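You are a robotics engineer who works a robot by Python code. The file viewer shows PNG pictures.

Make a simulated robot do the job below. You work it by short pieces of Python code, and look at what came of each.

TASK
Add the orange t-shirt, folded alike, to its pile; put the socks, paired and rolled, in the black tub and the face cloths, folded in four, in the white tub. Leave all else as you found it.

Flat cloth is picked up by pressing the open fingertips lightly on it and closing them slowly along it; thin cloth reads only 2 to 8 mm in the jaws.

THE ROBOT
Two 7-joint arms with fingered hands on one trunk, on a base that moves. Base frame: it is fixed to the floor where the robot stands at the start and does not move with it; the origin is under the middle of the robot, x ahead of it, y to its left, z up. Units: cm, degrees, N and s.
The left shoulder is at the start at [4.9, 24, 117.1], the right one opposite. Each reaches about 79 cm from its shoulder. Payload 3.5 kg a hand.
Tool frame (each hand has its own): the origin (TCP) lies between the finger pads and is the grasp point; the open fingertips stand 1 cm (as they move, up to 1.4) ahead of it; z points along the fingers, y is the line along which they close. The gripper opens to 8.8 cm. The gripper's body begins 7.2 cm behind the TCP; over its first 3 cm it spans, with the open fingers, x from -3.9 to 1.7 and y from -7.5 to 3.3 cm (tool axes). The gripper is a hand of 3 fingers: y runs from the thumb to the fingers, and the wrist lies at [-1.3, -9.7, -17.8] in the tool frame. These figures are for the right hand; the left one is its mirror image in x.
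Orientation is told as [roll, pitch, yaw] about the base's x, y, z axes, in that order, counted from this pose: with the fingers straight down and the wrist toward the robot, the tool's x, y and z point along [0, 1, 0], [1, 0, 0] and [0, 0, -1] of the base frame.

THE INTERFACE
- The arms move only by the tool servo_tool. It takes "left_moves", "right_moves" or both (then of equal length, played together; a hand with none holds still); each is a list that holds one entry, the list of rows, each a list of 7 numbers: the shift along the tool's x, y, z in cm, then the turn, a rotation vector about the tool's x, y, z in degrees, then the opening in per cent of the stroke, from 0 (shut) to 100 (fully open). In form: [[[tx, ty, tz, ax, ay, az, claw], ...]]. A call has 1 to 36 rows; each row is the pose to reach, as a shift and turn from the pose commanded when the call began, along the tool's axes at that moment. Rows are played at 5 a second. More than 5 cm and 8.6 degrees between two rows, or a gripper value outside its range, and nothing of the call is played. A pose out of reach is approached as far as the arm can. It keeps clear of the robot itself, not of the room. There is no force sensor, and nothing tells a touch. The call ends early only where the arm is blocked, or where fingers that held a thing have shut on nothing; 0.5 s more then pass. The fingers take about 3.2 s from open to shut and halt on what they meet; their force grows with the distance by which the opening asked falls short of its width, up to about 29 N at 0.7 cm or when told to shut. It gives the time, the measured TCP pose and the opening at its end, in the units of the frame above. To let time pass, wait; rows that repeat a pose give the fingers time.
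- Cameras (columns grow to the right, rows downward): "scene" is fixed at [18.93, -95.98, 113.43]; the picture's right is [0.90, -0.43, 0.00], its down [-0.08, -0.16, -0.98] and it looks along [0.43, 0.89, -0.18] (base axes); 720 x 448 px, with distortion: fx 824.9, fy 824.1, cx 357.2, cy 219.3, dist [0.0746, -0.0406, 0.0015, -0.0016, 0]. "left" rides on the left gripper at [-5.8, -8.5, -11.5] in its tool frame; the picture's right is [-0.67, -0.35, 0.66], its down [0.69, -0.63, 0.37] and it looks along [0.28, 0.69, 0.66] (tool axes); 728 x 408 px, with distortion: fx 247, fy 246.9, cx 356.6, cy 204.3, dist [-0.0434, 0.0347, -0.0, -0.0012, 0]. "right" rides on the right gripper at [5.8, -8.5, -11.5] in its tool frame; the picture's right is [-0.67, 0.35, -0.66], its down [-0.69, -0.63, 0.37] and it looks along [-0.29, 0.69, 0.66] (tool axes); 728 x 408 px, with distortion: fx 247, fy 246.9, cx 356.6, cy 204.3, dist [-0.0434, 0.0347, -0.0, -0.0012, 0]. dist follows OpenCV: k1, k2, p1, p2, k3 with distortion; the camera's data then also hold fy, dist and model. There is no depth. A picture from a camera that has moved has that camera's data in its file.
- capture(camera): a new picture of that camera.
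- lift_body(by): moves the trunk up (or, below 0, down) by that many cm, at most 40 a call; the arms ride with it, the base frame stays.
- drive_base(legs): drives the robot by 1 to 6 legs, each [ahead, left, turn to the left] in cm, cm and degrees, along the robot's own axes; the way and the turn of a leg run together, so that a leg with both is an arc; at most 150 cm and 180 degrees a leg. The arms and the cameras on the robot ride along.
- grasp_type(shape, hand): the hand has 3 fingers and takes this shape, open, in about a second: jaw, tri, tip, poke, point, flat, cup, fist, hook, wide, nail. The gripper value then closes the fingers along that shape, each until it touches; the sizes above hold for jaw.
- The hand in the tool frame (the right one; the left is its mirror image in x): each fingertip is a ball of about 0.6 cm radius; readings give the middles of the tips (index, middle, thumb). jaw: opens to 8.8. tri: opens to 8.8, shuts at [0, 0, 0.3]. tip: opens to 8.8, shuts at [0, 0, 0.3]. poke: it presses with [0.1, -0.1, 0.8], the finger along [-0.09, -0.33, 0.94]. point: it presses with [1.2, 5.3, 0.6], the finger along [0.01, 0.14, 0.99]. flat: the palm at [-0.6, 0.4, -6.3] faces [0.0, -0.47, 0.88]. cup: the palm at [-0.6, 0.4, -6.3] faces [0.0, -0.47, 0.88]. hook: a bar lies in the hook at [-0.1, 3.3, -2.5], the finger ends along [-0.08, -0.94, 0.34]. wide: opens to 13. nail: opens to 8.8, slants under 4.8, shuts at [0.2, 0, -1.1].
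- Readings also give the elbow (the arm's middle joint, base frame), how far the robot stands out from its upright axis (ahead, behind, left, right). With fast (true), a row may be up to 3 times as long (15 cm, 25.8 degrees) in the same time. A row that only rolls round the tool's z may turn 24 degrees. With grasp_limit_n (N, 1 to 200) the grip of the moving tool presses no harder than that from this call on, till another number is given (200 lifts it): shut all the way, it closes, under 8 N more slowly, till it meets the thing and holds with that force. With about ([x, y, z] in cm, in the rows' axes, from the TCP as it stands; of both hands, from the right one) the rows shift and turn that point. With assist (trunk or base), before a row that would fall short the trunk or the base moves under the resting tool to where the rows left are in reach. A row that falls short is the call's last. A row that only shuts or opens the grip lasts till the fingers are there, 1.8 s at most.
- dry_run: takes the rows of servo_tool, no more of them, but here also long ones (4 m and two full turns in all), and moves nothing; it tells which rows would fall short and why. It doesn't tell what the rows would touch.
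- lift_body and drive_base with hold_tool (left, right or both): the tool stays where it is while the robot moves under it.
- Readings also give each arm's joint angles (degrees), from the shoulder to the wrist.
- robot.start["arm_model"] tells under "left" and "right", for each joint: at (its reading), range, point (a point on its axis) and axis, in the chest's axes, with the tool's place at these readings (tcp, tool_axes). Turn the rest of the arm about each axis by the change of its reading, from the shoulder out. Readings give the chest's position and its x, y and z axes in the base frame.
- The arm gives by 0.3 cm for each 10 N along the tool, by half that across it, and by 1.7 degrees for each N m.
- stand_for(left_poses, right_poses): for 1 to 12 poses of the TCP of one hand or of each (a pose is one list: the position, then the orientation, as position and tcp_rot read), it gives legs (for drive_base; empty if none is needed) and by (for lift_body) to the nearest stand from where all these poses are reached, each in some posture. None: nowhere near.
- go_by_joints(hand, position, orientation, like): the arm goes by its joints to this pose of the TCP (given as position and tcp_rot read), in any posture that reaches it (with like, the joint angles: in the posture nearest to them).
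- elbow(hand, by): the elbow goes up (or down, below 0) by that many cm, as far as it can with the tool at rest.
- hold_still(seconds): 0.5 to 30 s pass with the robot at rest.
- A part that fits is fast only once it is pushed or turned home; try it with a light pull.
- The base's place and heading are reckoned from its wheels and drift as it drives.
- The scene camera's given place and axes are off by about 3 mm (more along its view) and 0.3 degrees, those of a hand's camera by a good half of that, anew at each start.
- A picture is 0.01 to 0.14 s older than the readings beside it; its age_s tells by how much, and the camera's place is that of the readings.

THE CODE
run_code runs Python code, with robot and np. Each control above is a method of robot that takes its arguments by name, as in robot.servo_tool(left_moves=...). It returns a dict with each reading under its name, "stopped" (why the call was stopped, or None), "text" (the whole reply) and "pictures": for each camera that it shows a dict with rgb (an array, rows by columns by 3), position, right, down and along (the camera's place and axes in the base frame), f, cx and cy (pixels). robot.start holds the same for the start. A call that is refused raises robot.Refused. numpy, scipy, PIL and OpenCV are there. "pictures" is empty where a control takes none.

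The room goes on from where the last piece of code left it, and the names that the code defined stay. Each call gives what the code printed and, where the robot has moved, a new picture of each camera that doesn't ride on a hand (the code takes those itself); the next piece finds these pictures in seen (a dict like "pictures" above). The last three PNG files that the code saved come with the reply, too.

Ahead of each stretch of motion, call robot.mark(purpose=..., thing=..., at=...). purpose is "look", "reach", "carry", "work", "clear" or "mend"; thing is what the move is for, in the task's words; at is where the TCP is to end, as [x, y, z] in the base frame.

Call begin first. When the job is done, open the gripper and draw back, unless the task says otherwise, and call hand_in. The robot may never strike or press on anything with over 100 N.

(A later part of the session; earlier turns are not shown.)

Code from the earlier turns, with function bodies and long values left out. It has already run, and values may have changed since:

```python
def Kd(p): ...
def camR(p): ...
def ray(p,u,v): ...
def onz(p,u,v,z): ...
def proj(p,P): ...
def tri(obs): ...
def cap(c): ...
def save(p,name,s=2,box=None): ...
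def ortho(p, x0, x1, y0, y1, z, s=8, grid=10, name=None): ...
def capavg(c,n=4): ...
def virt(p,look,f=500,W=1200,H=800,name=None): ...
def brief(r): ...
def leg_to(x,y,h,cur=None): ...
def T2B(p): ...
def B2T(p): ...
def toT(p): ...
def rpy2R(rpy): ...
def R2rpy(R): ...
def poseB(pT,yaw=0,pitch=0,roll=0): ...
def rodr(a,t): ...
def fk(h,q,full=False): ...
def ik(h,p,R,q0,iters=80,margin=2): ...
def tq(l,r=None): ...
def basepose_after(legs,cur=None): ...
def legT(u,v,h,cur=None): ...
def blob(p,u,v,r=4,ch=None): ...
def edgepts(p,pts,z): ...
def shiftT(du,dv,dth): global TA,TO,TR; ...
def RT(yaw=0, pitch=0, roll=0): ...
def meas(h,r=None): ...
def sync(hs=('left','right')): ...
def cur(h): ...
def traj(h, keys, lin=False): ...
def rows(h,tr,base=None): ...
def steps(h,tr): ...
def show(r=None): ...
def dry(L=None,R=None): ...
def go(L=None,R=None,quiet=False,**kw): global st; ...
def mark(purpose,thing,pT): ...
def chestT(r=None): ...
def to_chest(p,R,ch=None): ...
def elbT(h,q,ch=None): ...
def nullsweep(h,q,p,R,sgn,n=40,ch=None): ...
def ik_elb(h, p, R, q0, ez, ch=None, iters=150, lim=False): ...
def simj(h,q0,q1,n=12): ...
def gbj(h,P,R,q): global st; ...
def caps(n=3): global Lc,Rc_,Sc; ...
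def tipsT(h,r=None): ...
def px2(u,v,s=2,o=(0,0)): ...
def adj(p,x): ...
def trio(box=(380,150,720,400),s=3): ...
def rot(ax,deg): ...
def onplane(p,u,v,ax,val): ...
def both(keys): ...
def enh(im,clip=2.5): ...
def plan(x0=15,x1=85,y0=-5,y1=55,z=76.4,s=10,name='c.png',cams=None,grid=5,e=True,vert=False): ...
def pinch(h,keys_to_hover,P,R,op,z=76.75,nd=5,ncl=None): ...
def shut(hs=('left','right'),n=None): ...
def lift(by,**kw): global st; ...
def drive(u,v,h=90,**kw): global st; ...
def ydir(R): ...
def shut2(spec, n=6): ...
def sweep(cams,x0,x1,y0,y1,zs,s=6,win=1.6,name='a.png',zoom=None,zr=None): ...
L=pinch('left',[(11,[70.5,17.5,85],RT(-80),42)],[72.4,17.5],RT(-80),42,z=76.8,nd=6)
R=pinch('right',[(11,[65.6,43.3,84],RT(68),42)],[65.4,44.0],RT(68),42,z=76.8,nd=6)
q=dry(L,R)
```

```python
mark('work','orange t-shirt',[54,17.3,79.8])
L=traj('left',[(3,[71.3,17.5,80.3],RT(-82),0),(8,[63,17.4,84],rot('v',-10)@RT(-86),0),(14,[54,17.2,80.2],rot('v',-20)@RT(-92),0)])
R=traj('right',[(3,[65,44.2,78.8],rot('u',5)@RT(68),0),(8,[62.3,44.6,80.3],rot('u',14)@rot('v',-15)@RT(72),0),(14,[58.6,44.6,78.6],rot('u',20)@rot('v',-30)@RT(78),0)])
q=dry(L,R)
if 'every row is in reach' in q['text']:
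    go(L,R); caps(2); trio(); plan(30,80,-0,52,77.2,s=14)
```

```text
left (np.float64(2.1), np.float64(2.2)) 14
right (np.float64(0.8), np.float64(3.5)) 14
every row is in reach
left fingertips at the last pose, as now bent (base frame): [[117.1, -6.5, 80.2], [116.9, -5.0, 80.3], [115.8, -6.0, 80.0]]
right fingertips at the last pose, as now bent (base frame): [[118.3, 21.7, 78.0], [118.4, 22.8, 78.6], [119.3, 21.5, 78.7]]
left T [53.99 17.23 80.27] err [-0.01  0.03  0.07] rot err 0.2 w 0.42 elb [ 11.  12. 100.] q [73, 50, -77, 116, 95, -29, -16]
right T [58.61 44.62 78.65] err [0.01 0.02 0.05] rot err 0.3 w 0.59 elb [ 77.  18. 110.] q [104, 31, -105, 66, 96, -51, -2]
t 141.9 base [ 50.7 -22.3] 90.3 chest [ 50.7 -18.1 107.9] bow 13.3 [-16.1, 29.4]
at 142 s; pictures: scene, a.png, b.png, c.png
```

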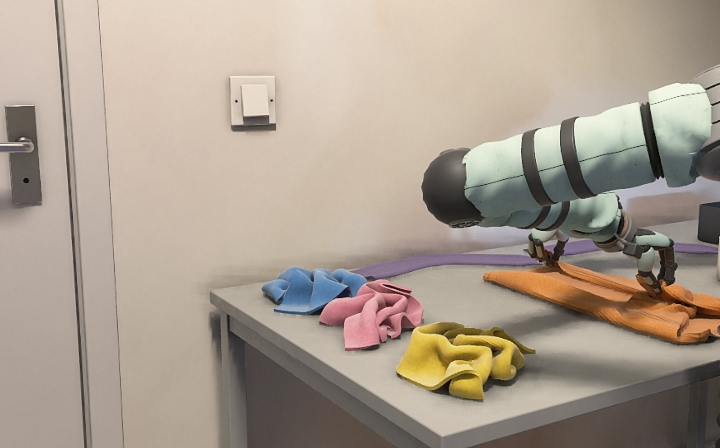

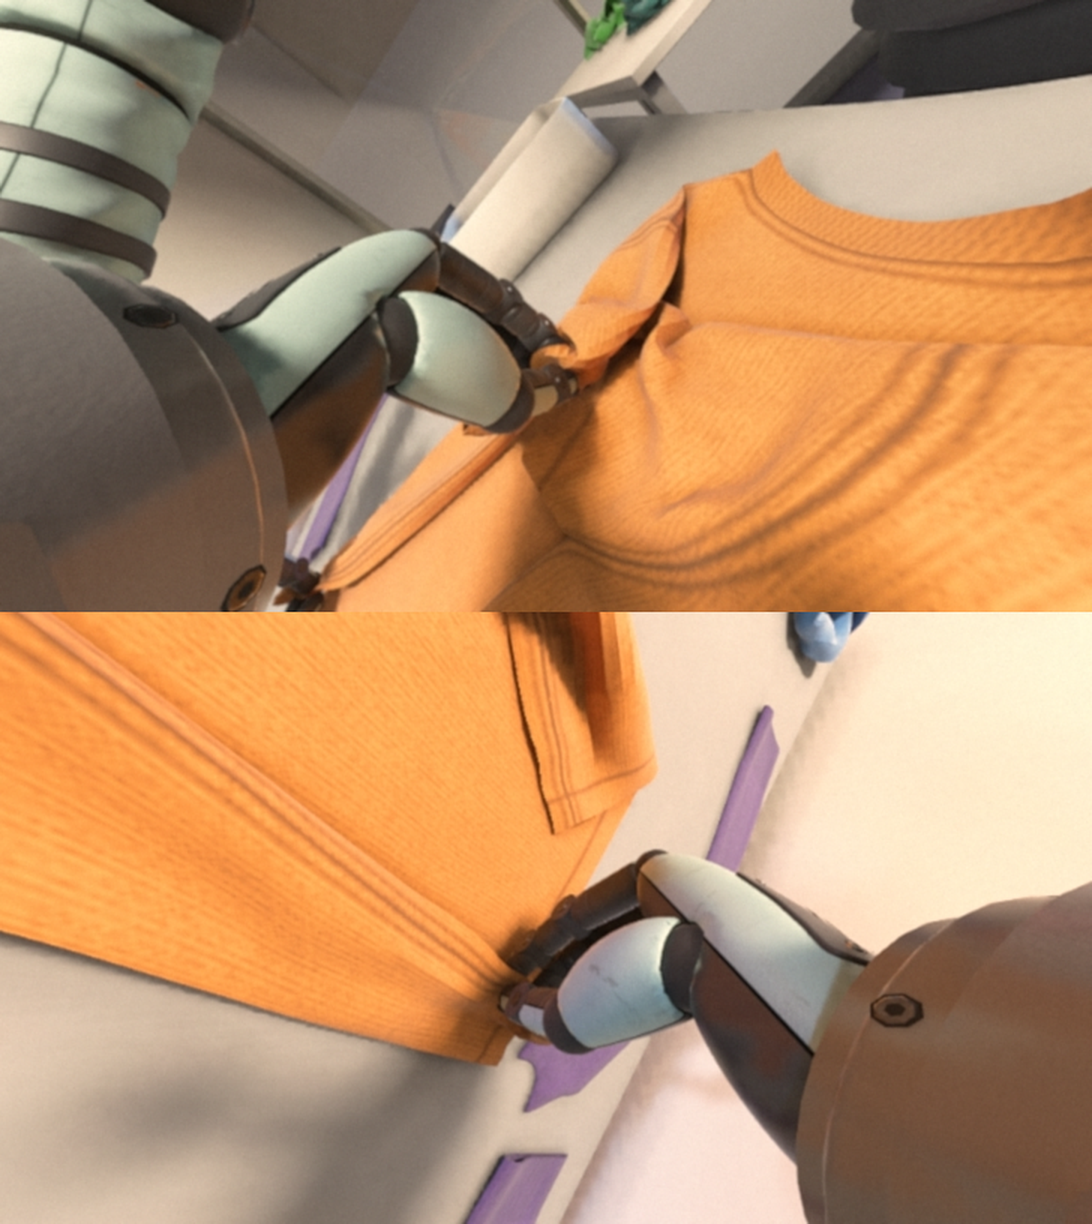

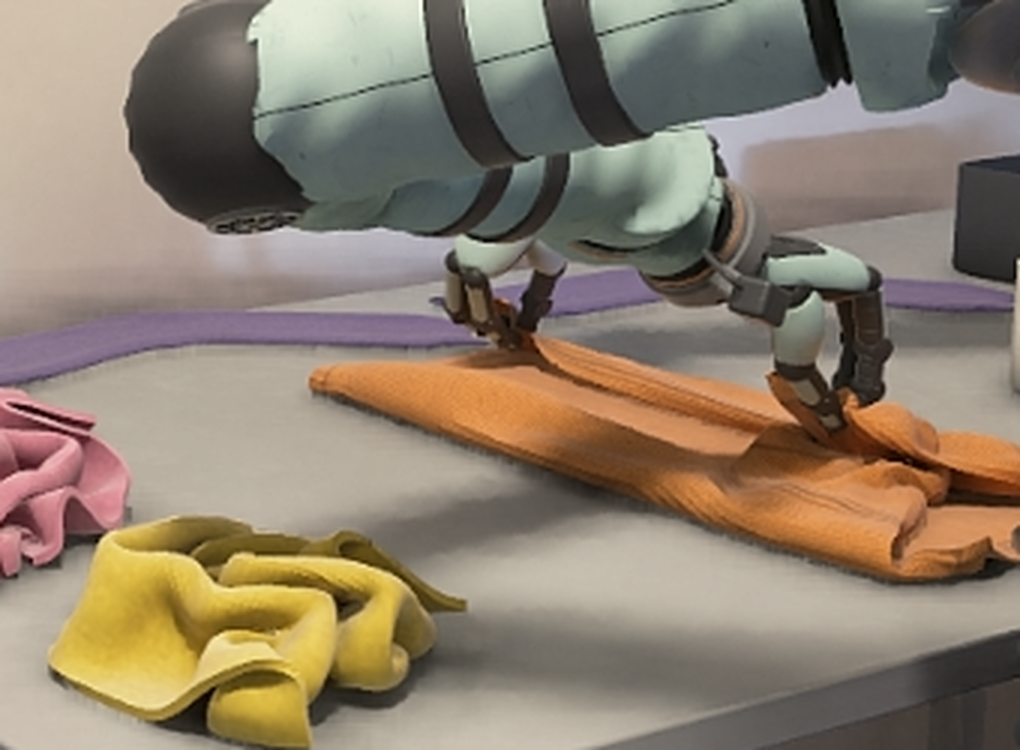

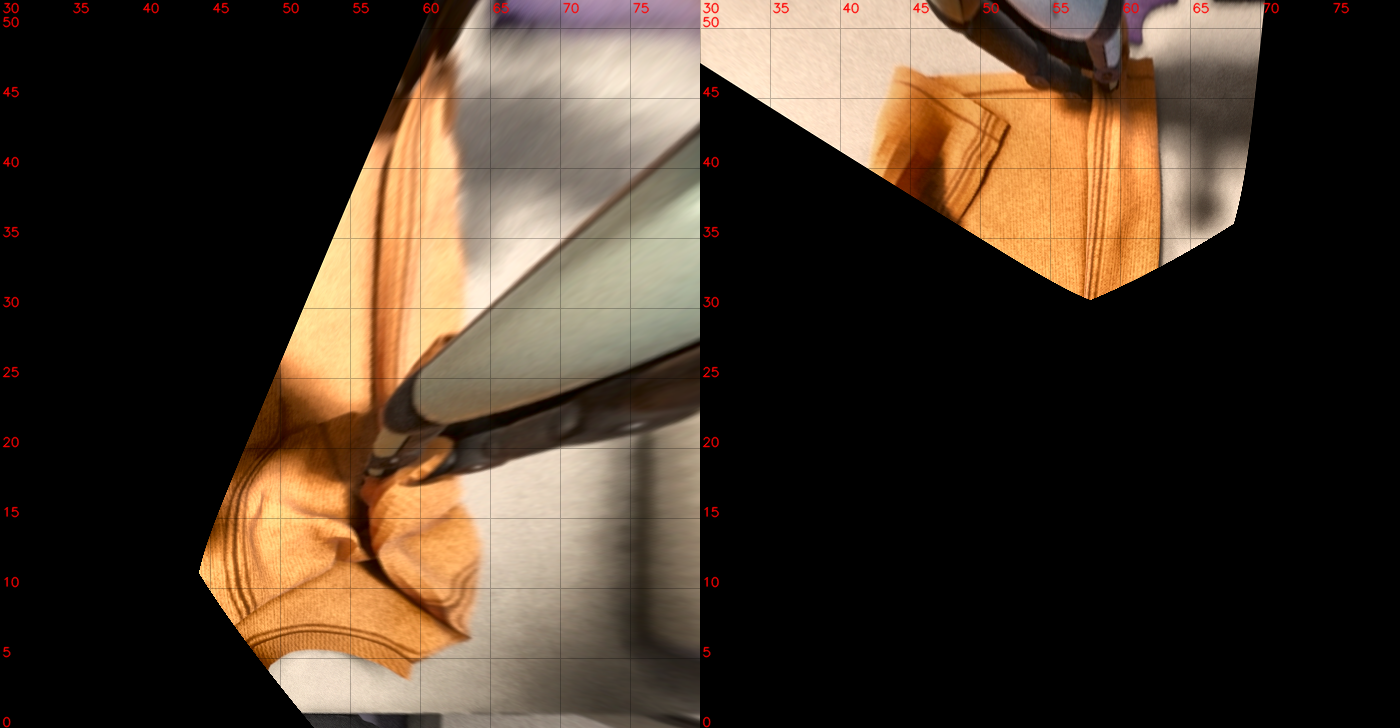

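```python
L=traj('left',[(4,[52.2,16.6,79.6],None,0),(7,[51.6,16.6,79.8],None,22),(10,[49,16.8,82.5],None,30),(22,[40,20,98],RT(-35,-15),50)])
R=traj('right',[(4,[56.6,44.8,78.3],None,0),(7,[56.0,44.8,78.6],None,22),(10,[54,44,82],None,30),(22,[64,22,98],RT(35,-15),50)])
q=dry(L,R)
if 'every row is in reach' in q['text']:
    go(L[:4],R[:4],quiet=True); mark('clear','orange t-shirt',[40,20,98]); go(L[4:],R[4:]); caps(4); trio(); plan(30,80,-0,52,77.2,s=14)
    _=sweep([Rc_,Lc],38,70,2,50,list(np.arange(75.5,81,.1)),s=6,name='a.png',zoom=3)
```

```text
left (np.float64(1.8), np.float64(5.5)) 22
right (np.float64(3.8), np.float64(4.1)) 22
every row is in reach
left fingertips at the last pose, as now bent (base frame): [[102.8, -3.8, 97.6], [101.5, -3.4, 97.8], [101.9, -4.5, 98.1]]
right fingertips at the last pose, as now bent (base frame): [[125.1, -0.4, 97.5], [126.2, 0.6, 97.6], [126.1, -0.9, 98.0]]
left T [40.04 20.05 98.05] err [0.04 0.05 0.05] rot err 0.1 w 4.26 elb [  9.   9. 120.] q [116, 71, -82, 127, 117, -81, 72]
right T [64.01 22.03 97.98] err [ 0.01  0.03 -0.02] rot err 0.1 w 4.31 elb [ 92.   5. 126.] q [136, 73, -109, 124, 119, -63, 57]
t 148.2 base [ 50.7 -22.3] 90.3 chest [ 50.7 -18.1 107.8] bow 13.4 [-16.1, 29.4]
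at 148 s; pictures: scene, b.png, c.png, a.png
```

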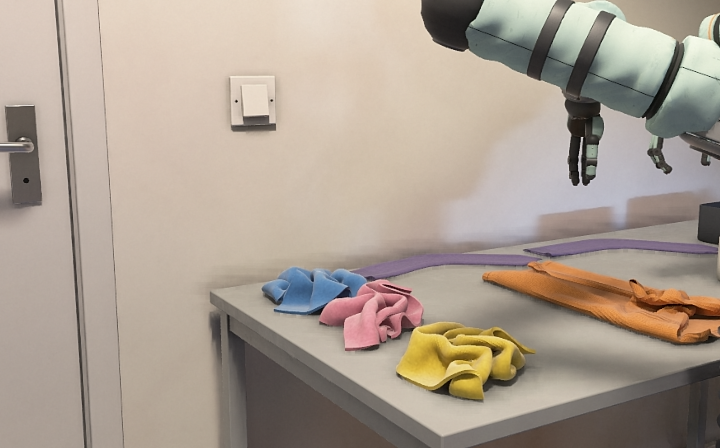

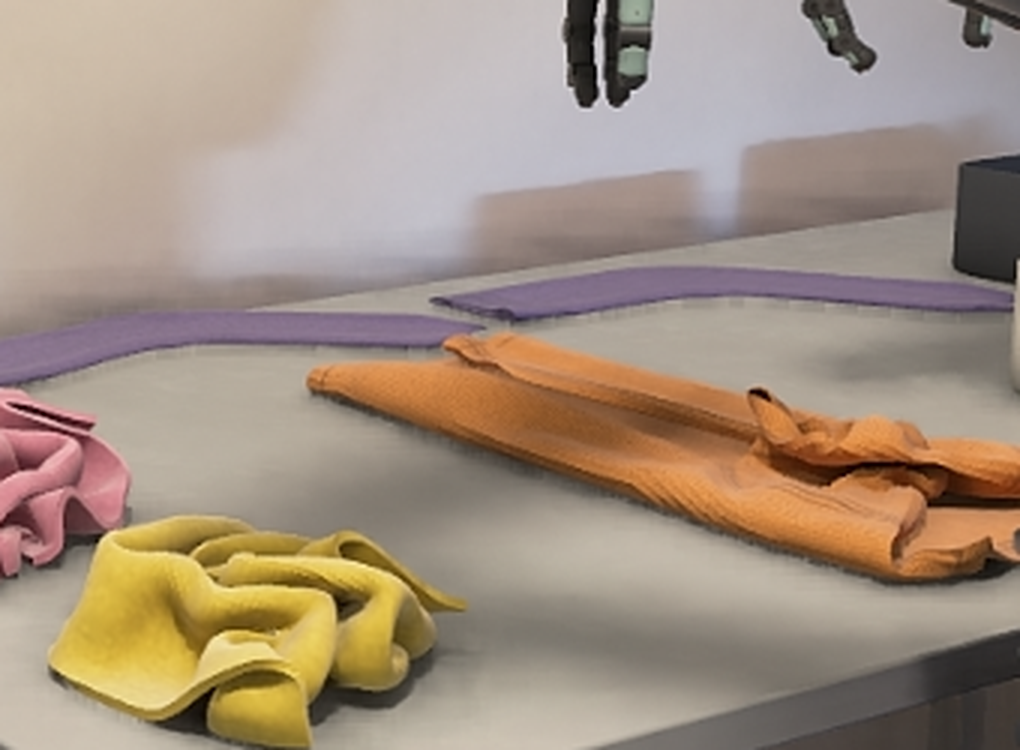

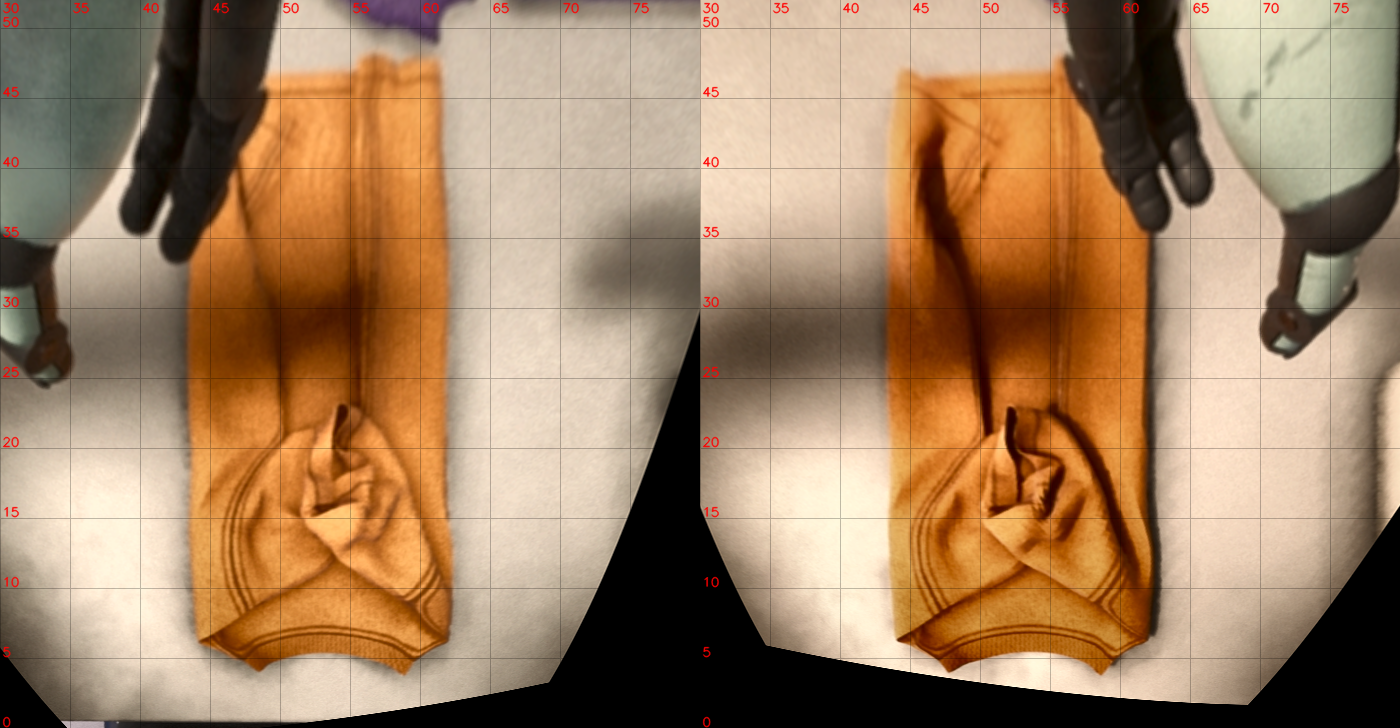

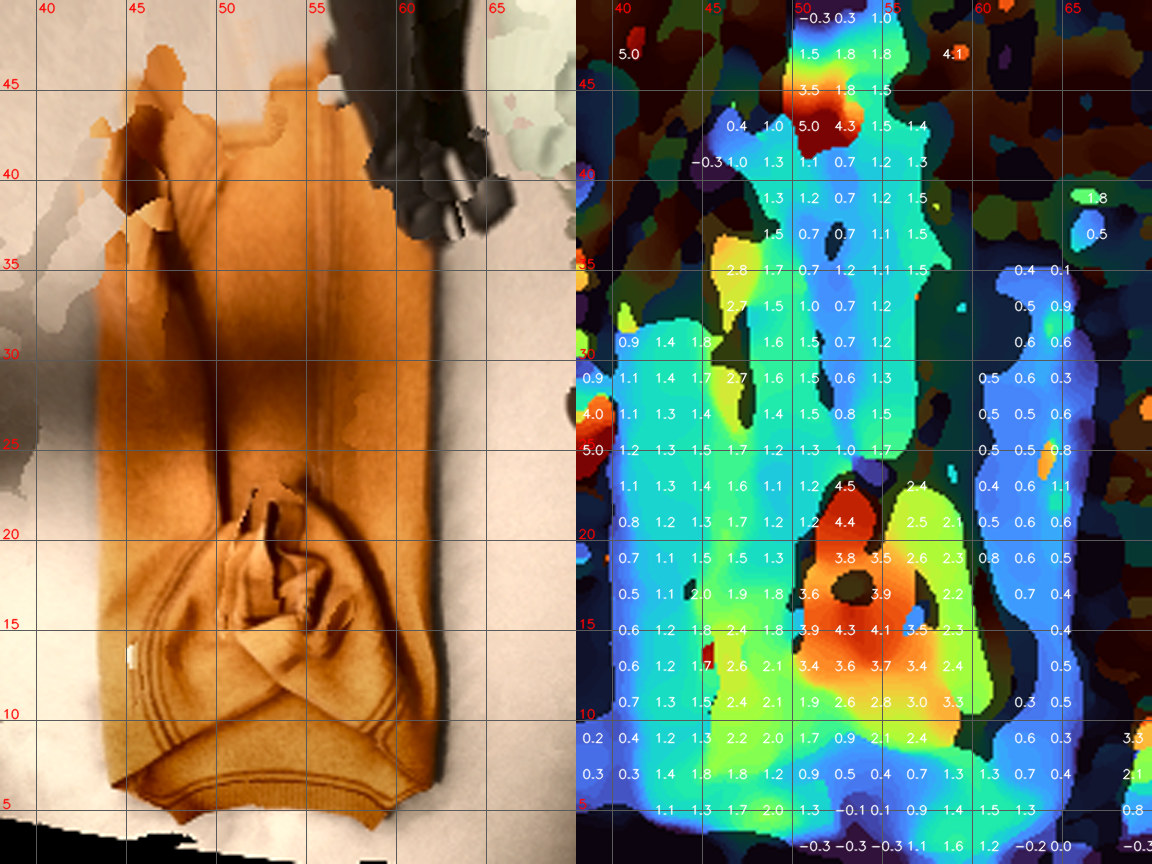

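```python
caps(6)
plan(45,63,7,25,79.5,s=40,name='a.png',grid=2)
save(Sc,'b.png',9,(600,265,720,350))
```

```text
at 148 s; pictures: a.png, b.png
```

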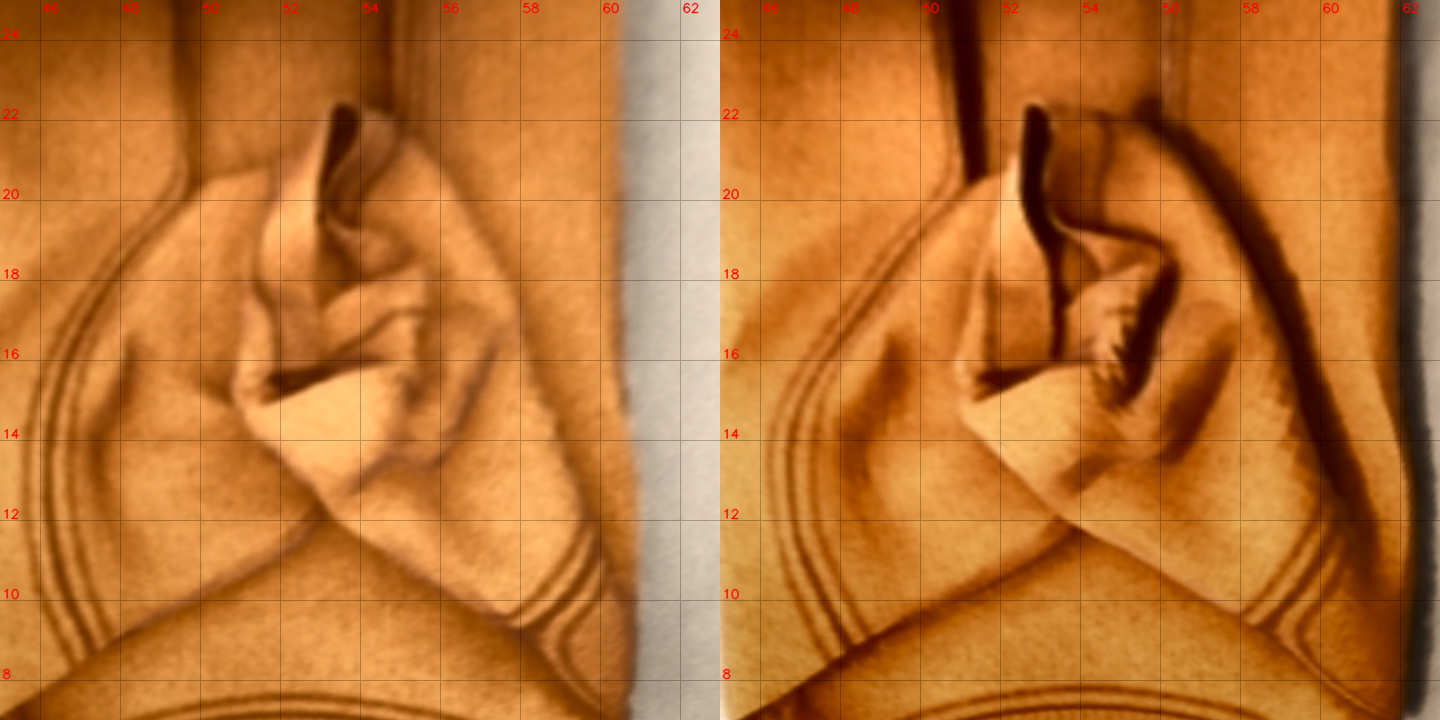

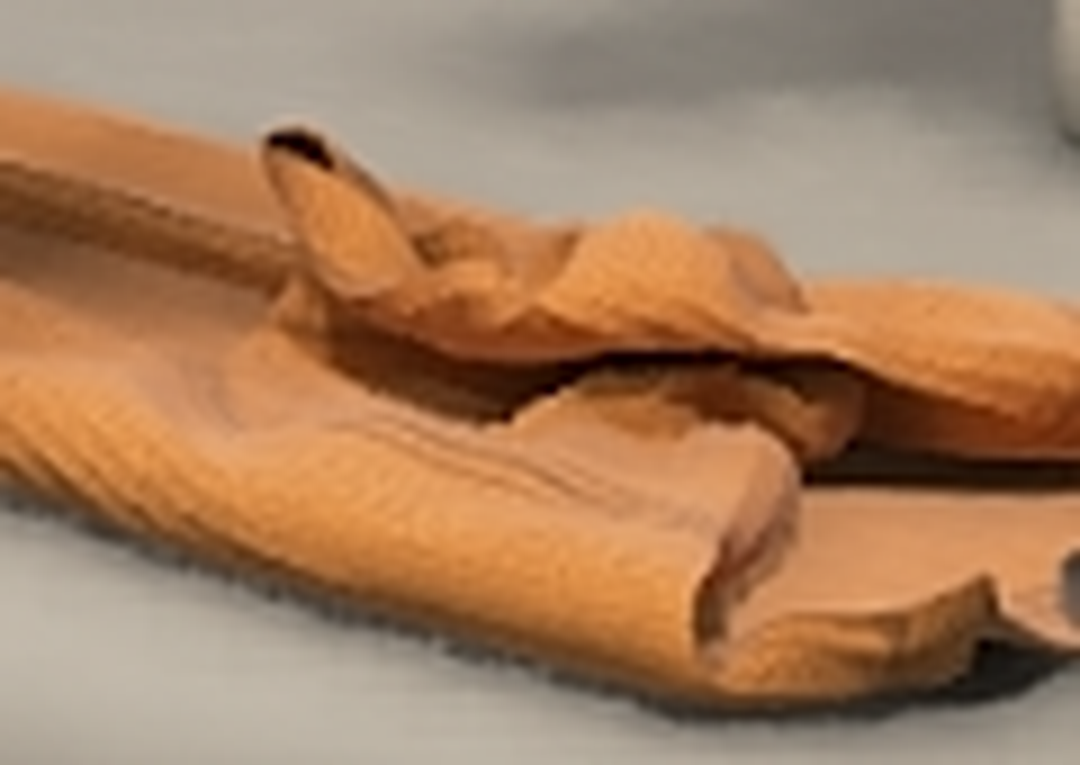

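```python
mark('reach','orange t-shirt',[46,7,77])
drive(52.8,-36,90); show()
L=traj('left',[(8,[45.6,7,85],RT(-22),45)]); R=traj('right',[(8,[60.4,7,85],RT(22),45)])
q=dry(L,R)
if 'every row is in reach' in q['text']:
    go(L,R); caps(3); trio(); plan(38,68,-2,22,77,s=22,grid=2)
```

```text
left T [42.47  5.77 98.19] err [0. 0. 0.] rot err 0.0 w 4.28 elb [ 11.  -5. 120.] q [116, 71, -82, 128, 117, -81, 72]
right T [66.44  7.6  98.11] err [0. 0. 0.] rot err 0.0 w 4.34 elb [ 95.  -9. 126.] q [136, 73, -109, 124, 119, -63, 57]
t 149.9 base [ 52.6 -36.4] 89.6 chest [ 52.8 -32.4 107.8] bow 13.2 [-16.0, 29.5]
left (np.float64(1.7), np.float64(2.5)) 8
right (np.float64(1.8), np.float64(2.4)) 8
every row is in reach
left fingertips at the last pose, as now bent (base frame): [[109.8, -14.1, 84.5], [108.4, -13.6, 84.5], [107.6, -19.2, 84.7]]
right fingertips at the last pose, as now bent (base frame): [[121.6, -13.4, 84.6], [123.0, -12.7, 84.6], [124.6, -18.2, 84.7]]
left T [45.64  7.13 84.97] err [ 0.04  0.13 -0.03] rot err 0.3 w 3.92 elb [ 13.  -1. 111.] q [97, 59, -90, 136, 67, -81, 112]
right T [60.33  7.05 84.94] err [-0.07  0.05 -0.06] rot err 0.3 w 3.98 elb [ 89.  -1. 119.] q [116, 56, -111, 135, 60, -66, 120]
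t 152.2 base [ 52.6 -36.4] 89.6 chest [ 52.8 -32.2 107.9] bow 13.2 [-16.0, 29.5]
at 152 s; pictures: scene, a.png, b.png, c.png
```

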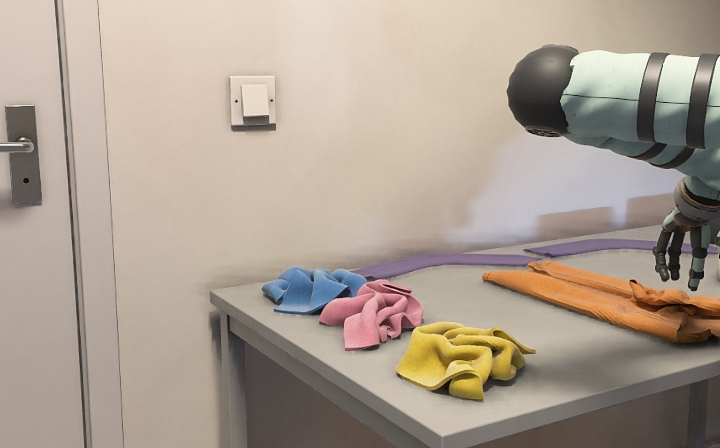

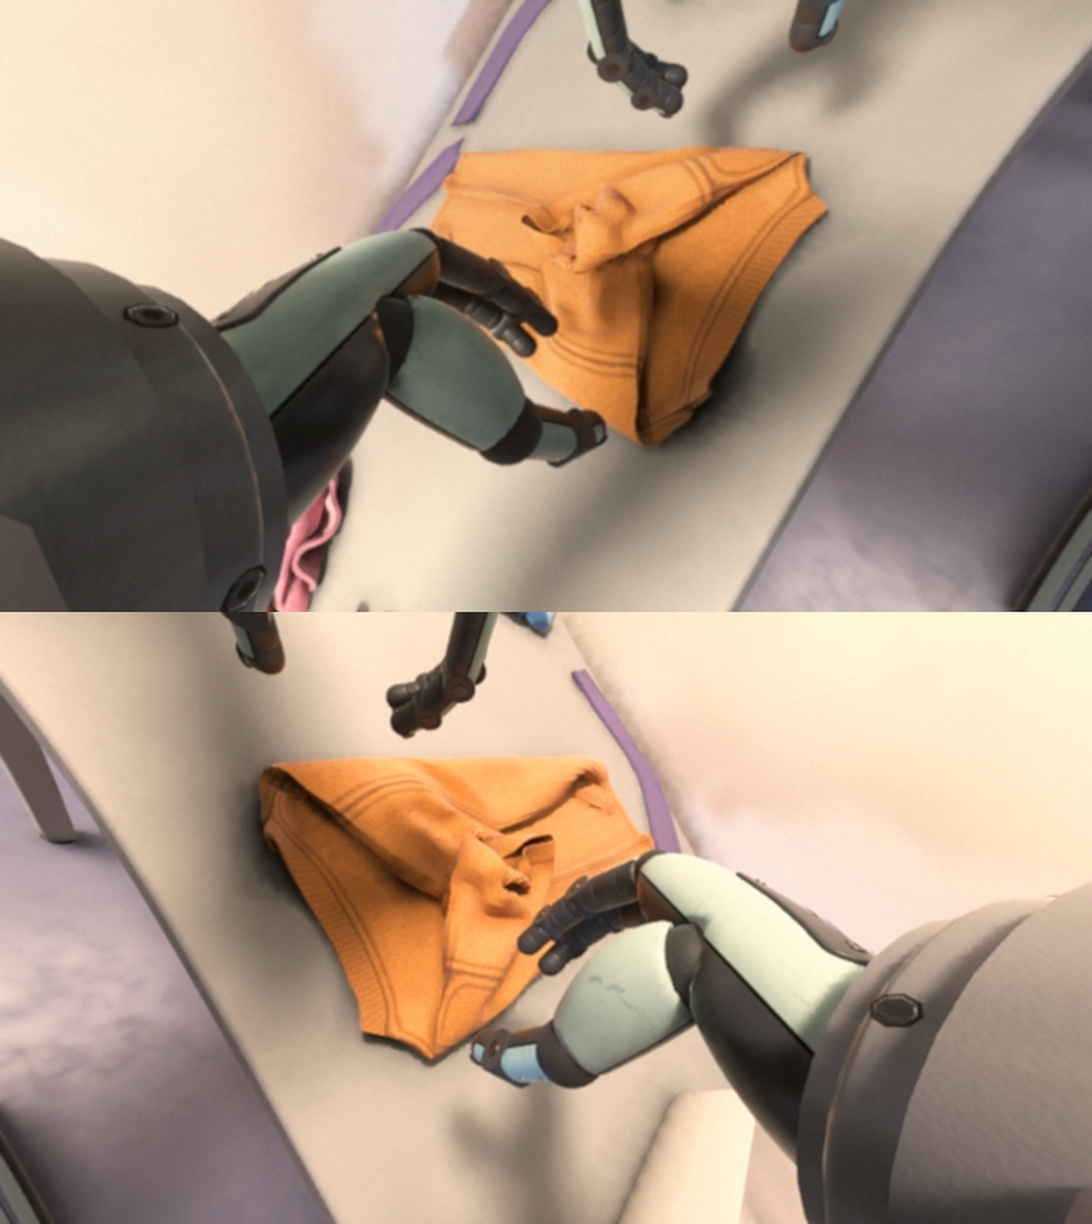

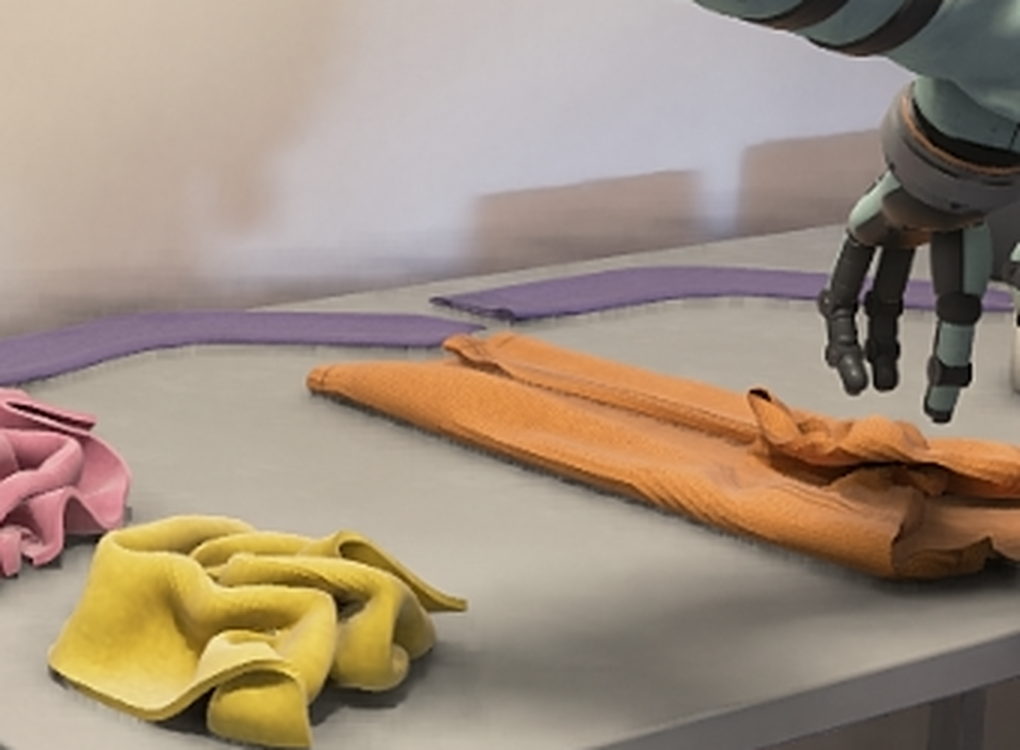

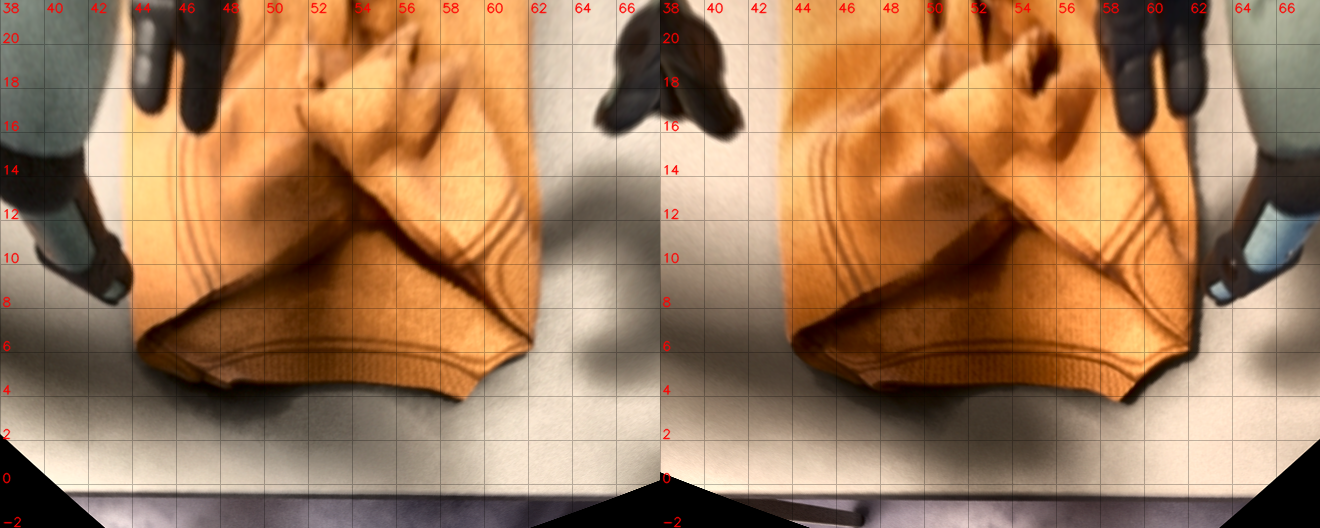

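```python
L=pinch('left',[],[45.8,6.5],RT(-22,5),45,z=76.95,nd=6); R=pinch('right',[],[60.2,6.8],RT(22,5),45,z=76.95,nd=6)
q=dry(L,R)
if 'every row is in reach' in q['text']:
    go(L,R); go(traj('left',[(6,None,None,0),(7,None,None,0)]),traj('right',[(6,None,None,0),(7,None,None,0)]),grasp_limit_n=12)
    mark('work','orange t-shirt',[45.8,33,80])
    L=traj('left',[(3,[45.7,6.3,80],None,0),(8,[45.6,5.5,89],RT(-22,-5),0)]); R=traj('right',[(3,[60.3,6.6,80],None,0),(8,[60.4,5.8,89],RT(22,-5),0)])
    q=dry(L,R)
    if 'every row is in reach' in q['text']: go(L,R)
    caps(2); trio()
```

```text
left (np.float64(2.3), np.float64(1.2)) 6
right (np.float64(2.3), np.float64(1.3)) 6
every row is in reach
left fingertips at the last pose, as now bent (base frame): [[110.0, -14.8, 76.7], [108.5, -14.3, 76.7], [107.9, -19.6, 76.4]]
right fingertips at the last pose, as now bent (base frame): [[121.5, -13.7, 76.8], [122.8, -13.0, 76.8], [124.2, -18.1, 76.4]]
left T [45.76  6.53 77.17] err [-0.04  0.03  0.22] rot err 0.5 w 3.92 elb [ 14.  -1. 104.] q [84, 54, -95, 133, 44, -82, 118]
right T [60.16  6.87 77.12] err [-0.04  0.07  0.17] rot err 0.2 w 3.98 elb [ 89.   1. 111.] q [101, 50, -113, 132, 40, -75, 131]
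t 153.9 base [ 52.6 -36.4] 89.6 chest [ 52.7 -32.3 107.8] bow 13.2 [-16.0, 29.5]
left T [45.75  6.62 77.09] err [-0.05  0.12  0.14] rot err 0.3 w 1.15 elb [ 14.  -1. 104.] q [84, 54, -95, 133, 44, -82, 118]
right T [60.16  6.89 77.02] err [-0.04  0.09  0.07] rot err 0.1 w 1.34 elb [ 89.   1. 110.] q [101, 50, -113, 132, 40, -75, 131]
t 157.2 base [ 52.6 -36.4] 89.6 chest [ 52.7 -32.2 107.8] bow 13.3 [-16.0, 29.5]
left (np.float64(2.2), np.float64(2.0)) 8
right (np.float64(2.2), np.float64(2.0)) 8
every row is in reach
left fingertips at the last pose, as now bent (base frame): [[109.3, -17.4, 88.6], [108.1, -16.7, 88.6], [108.6, -18.4, 88.9]]
right fingertips at the last pose, as now bent (base frame): [[122.5, -16.1, 88.6], [123.7, -15.3, 88.6], [123.4, -17.1, 88.9]]
left T [45.58  5.66 88.95] err [-0.02  0.16 -0.05] rot err 0.4 w 1.06 elb [ 13.  -1. 115.] q [105, 61, -88, 136, 83, -82, 109]
right T [60.36  6.   88.86] err [-0.04  0.2  -0.14] rot err 0.3 w 0.92 elb [ 89.  -3. 123.] q [126, 58, -110, 135, 76, -63, 111]
t 159.4 base [ 52.6 -36.4] 89.6 chest [ 52.7 -32.2 107.9] bow 13.3 [-16.0, 29.5]
at 160 s; pictures: scene, a.png, b.png
```

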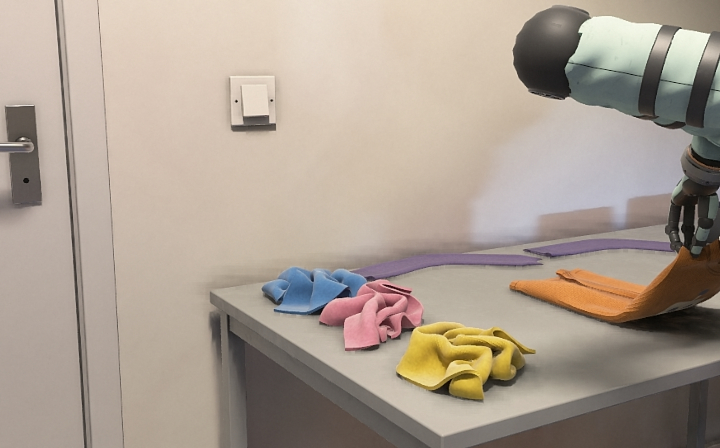

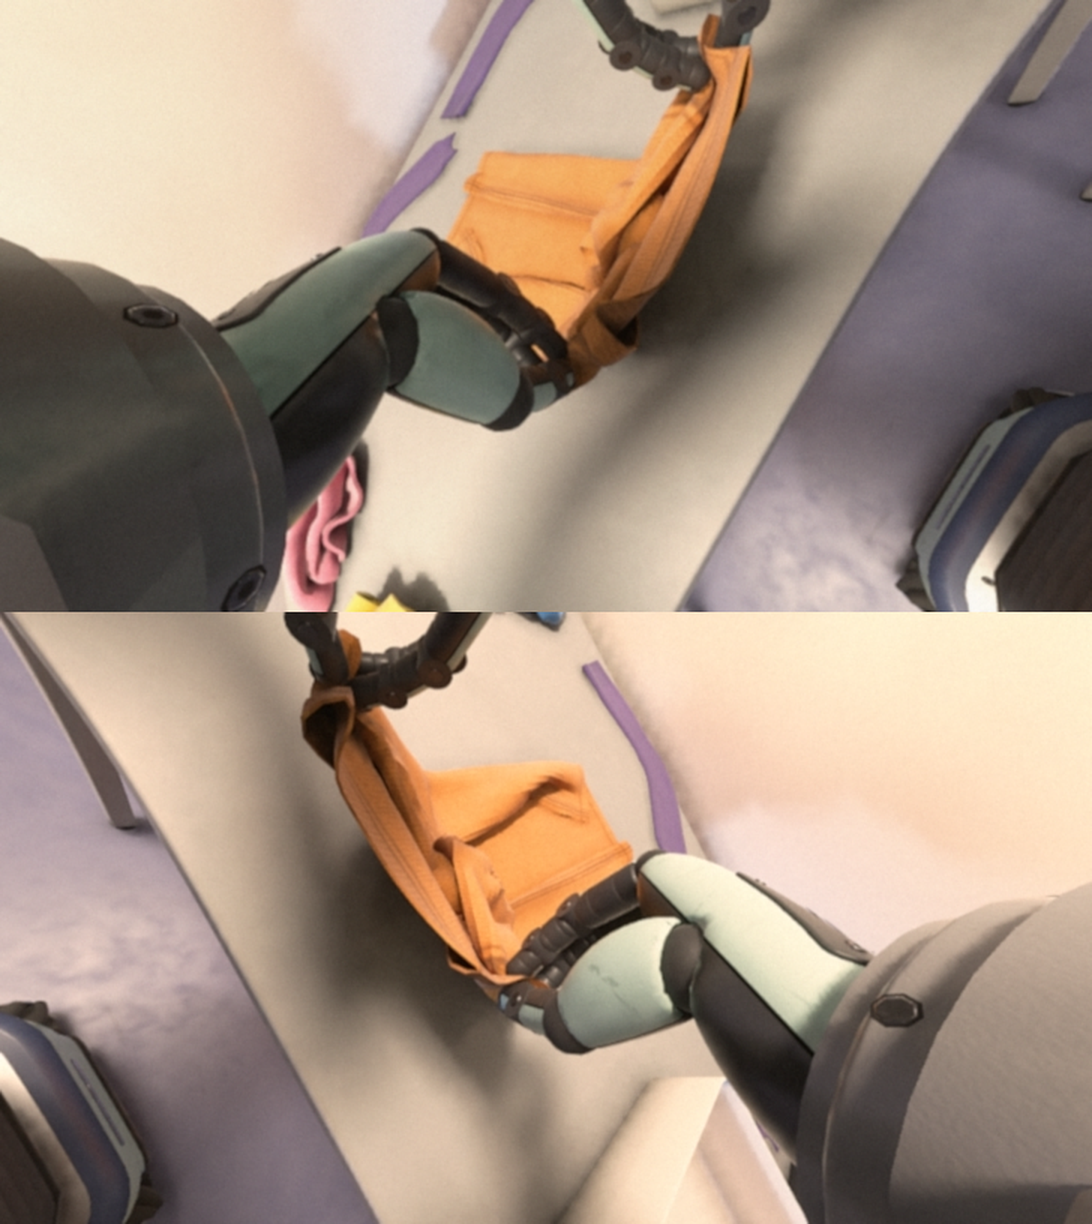

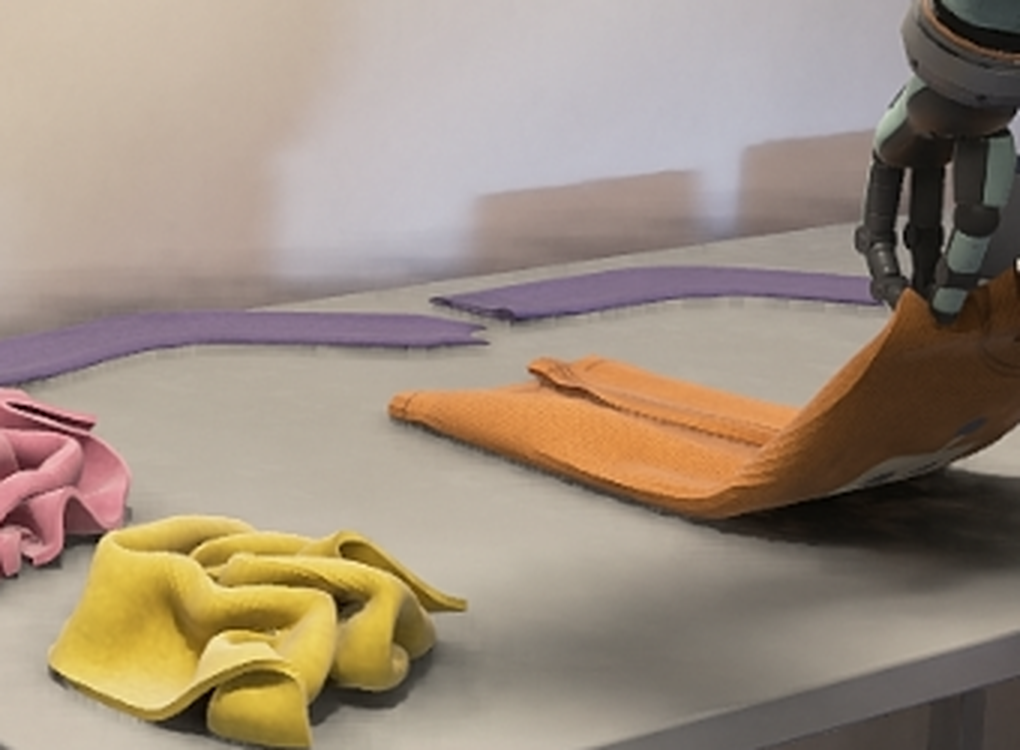

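```python
L=traj('left',[(4,[45.6,7.5,93],rot('u',-12)@RT(-22),0)]); R=traj('right',[(4,[60.4,7.8,93],rot('u',-12)@RT(22),0)])
q=dry(L,R)
if 'every row is in reach' in q['text']:
    go(L,R,quiet=True); drive(52.6,-24,89.6); show()
    caps(2); trio(); plan(35,70,10,50,77,s=18)
```

```text
left (np.float64(1.1), np.float64(1.9)) 4
right (np.float64(1.1), np.float64(1.9)) 4
every row is in reach
left fingertips at the last pose, as now bent (base frame): [[109.2, -15.4, 92.6], [107.9, -14.8, 92.4], [108.4, -16.4, 93.0]]
right fingertips at the last pose, as now bent (base frame): [[122.4, -14.2, 92.6], [123.7, -13.5, 92.3], [123.3, -15.2, 92.9]]
left T [45.63 20.43 92.83] err [0. 0. 0.] rot err 0.0 w 1.06 elb [ 13.  10. 117.] q [109, 64, -84, 128, 100, -77, 94]
right T [60.43 20.68 92.85] err [0. 0. 0.] rot err 0.0 w 0.9 elb [ 90.   8. 124.] q [130, 62, -109, 126, 98, -57, 89]
t 163.0 base [ 52.8 -23.7] 89.6 chest [ 52.8 -19.4 107.8] bow 13.4 [-16.0, 29.4]
at 163 s; pictures: scene, a.png, b.png, c.png
```

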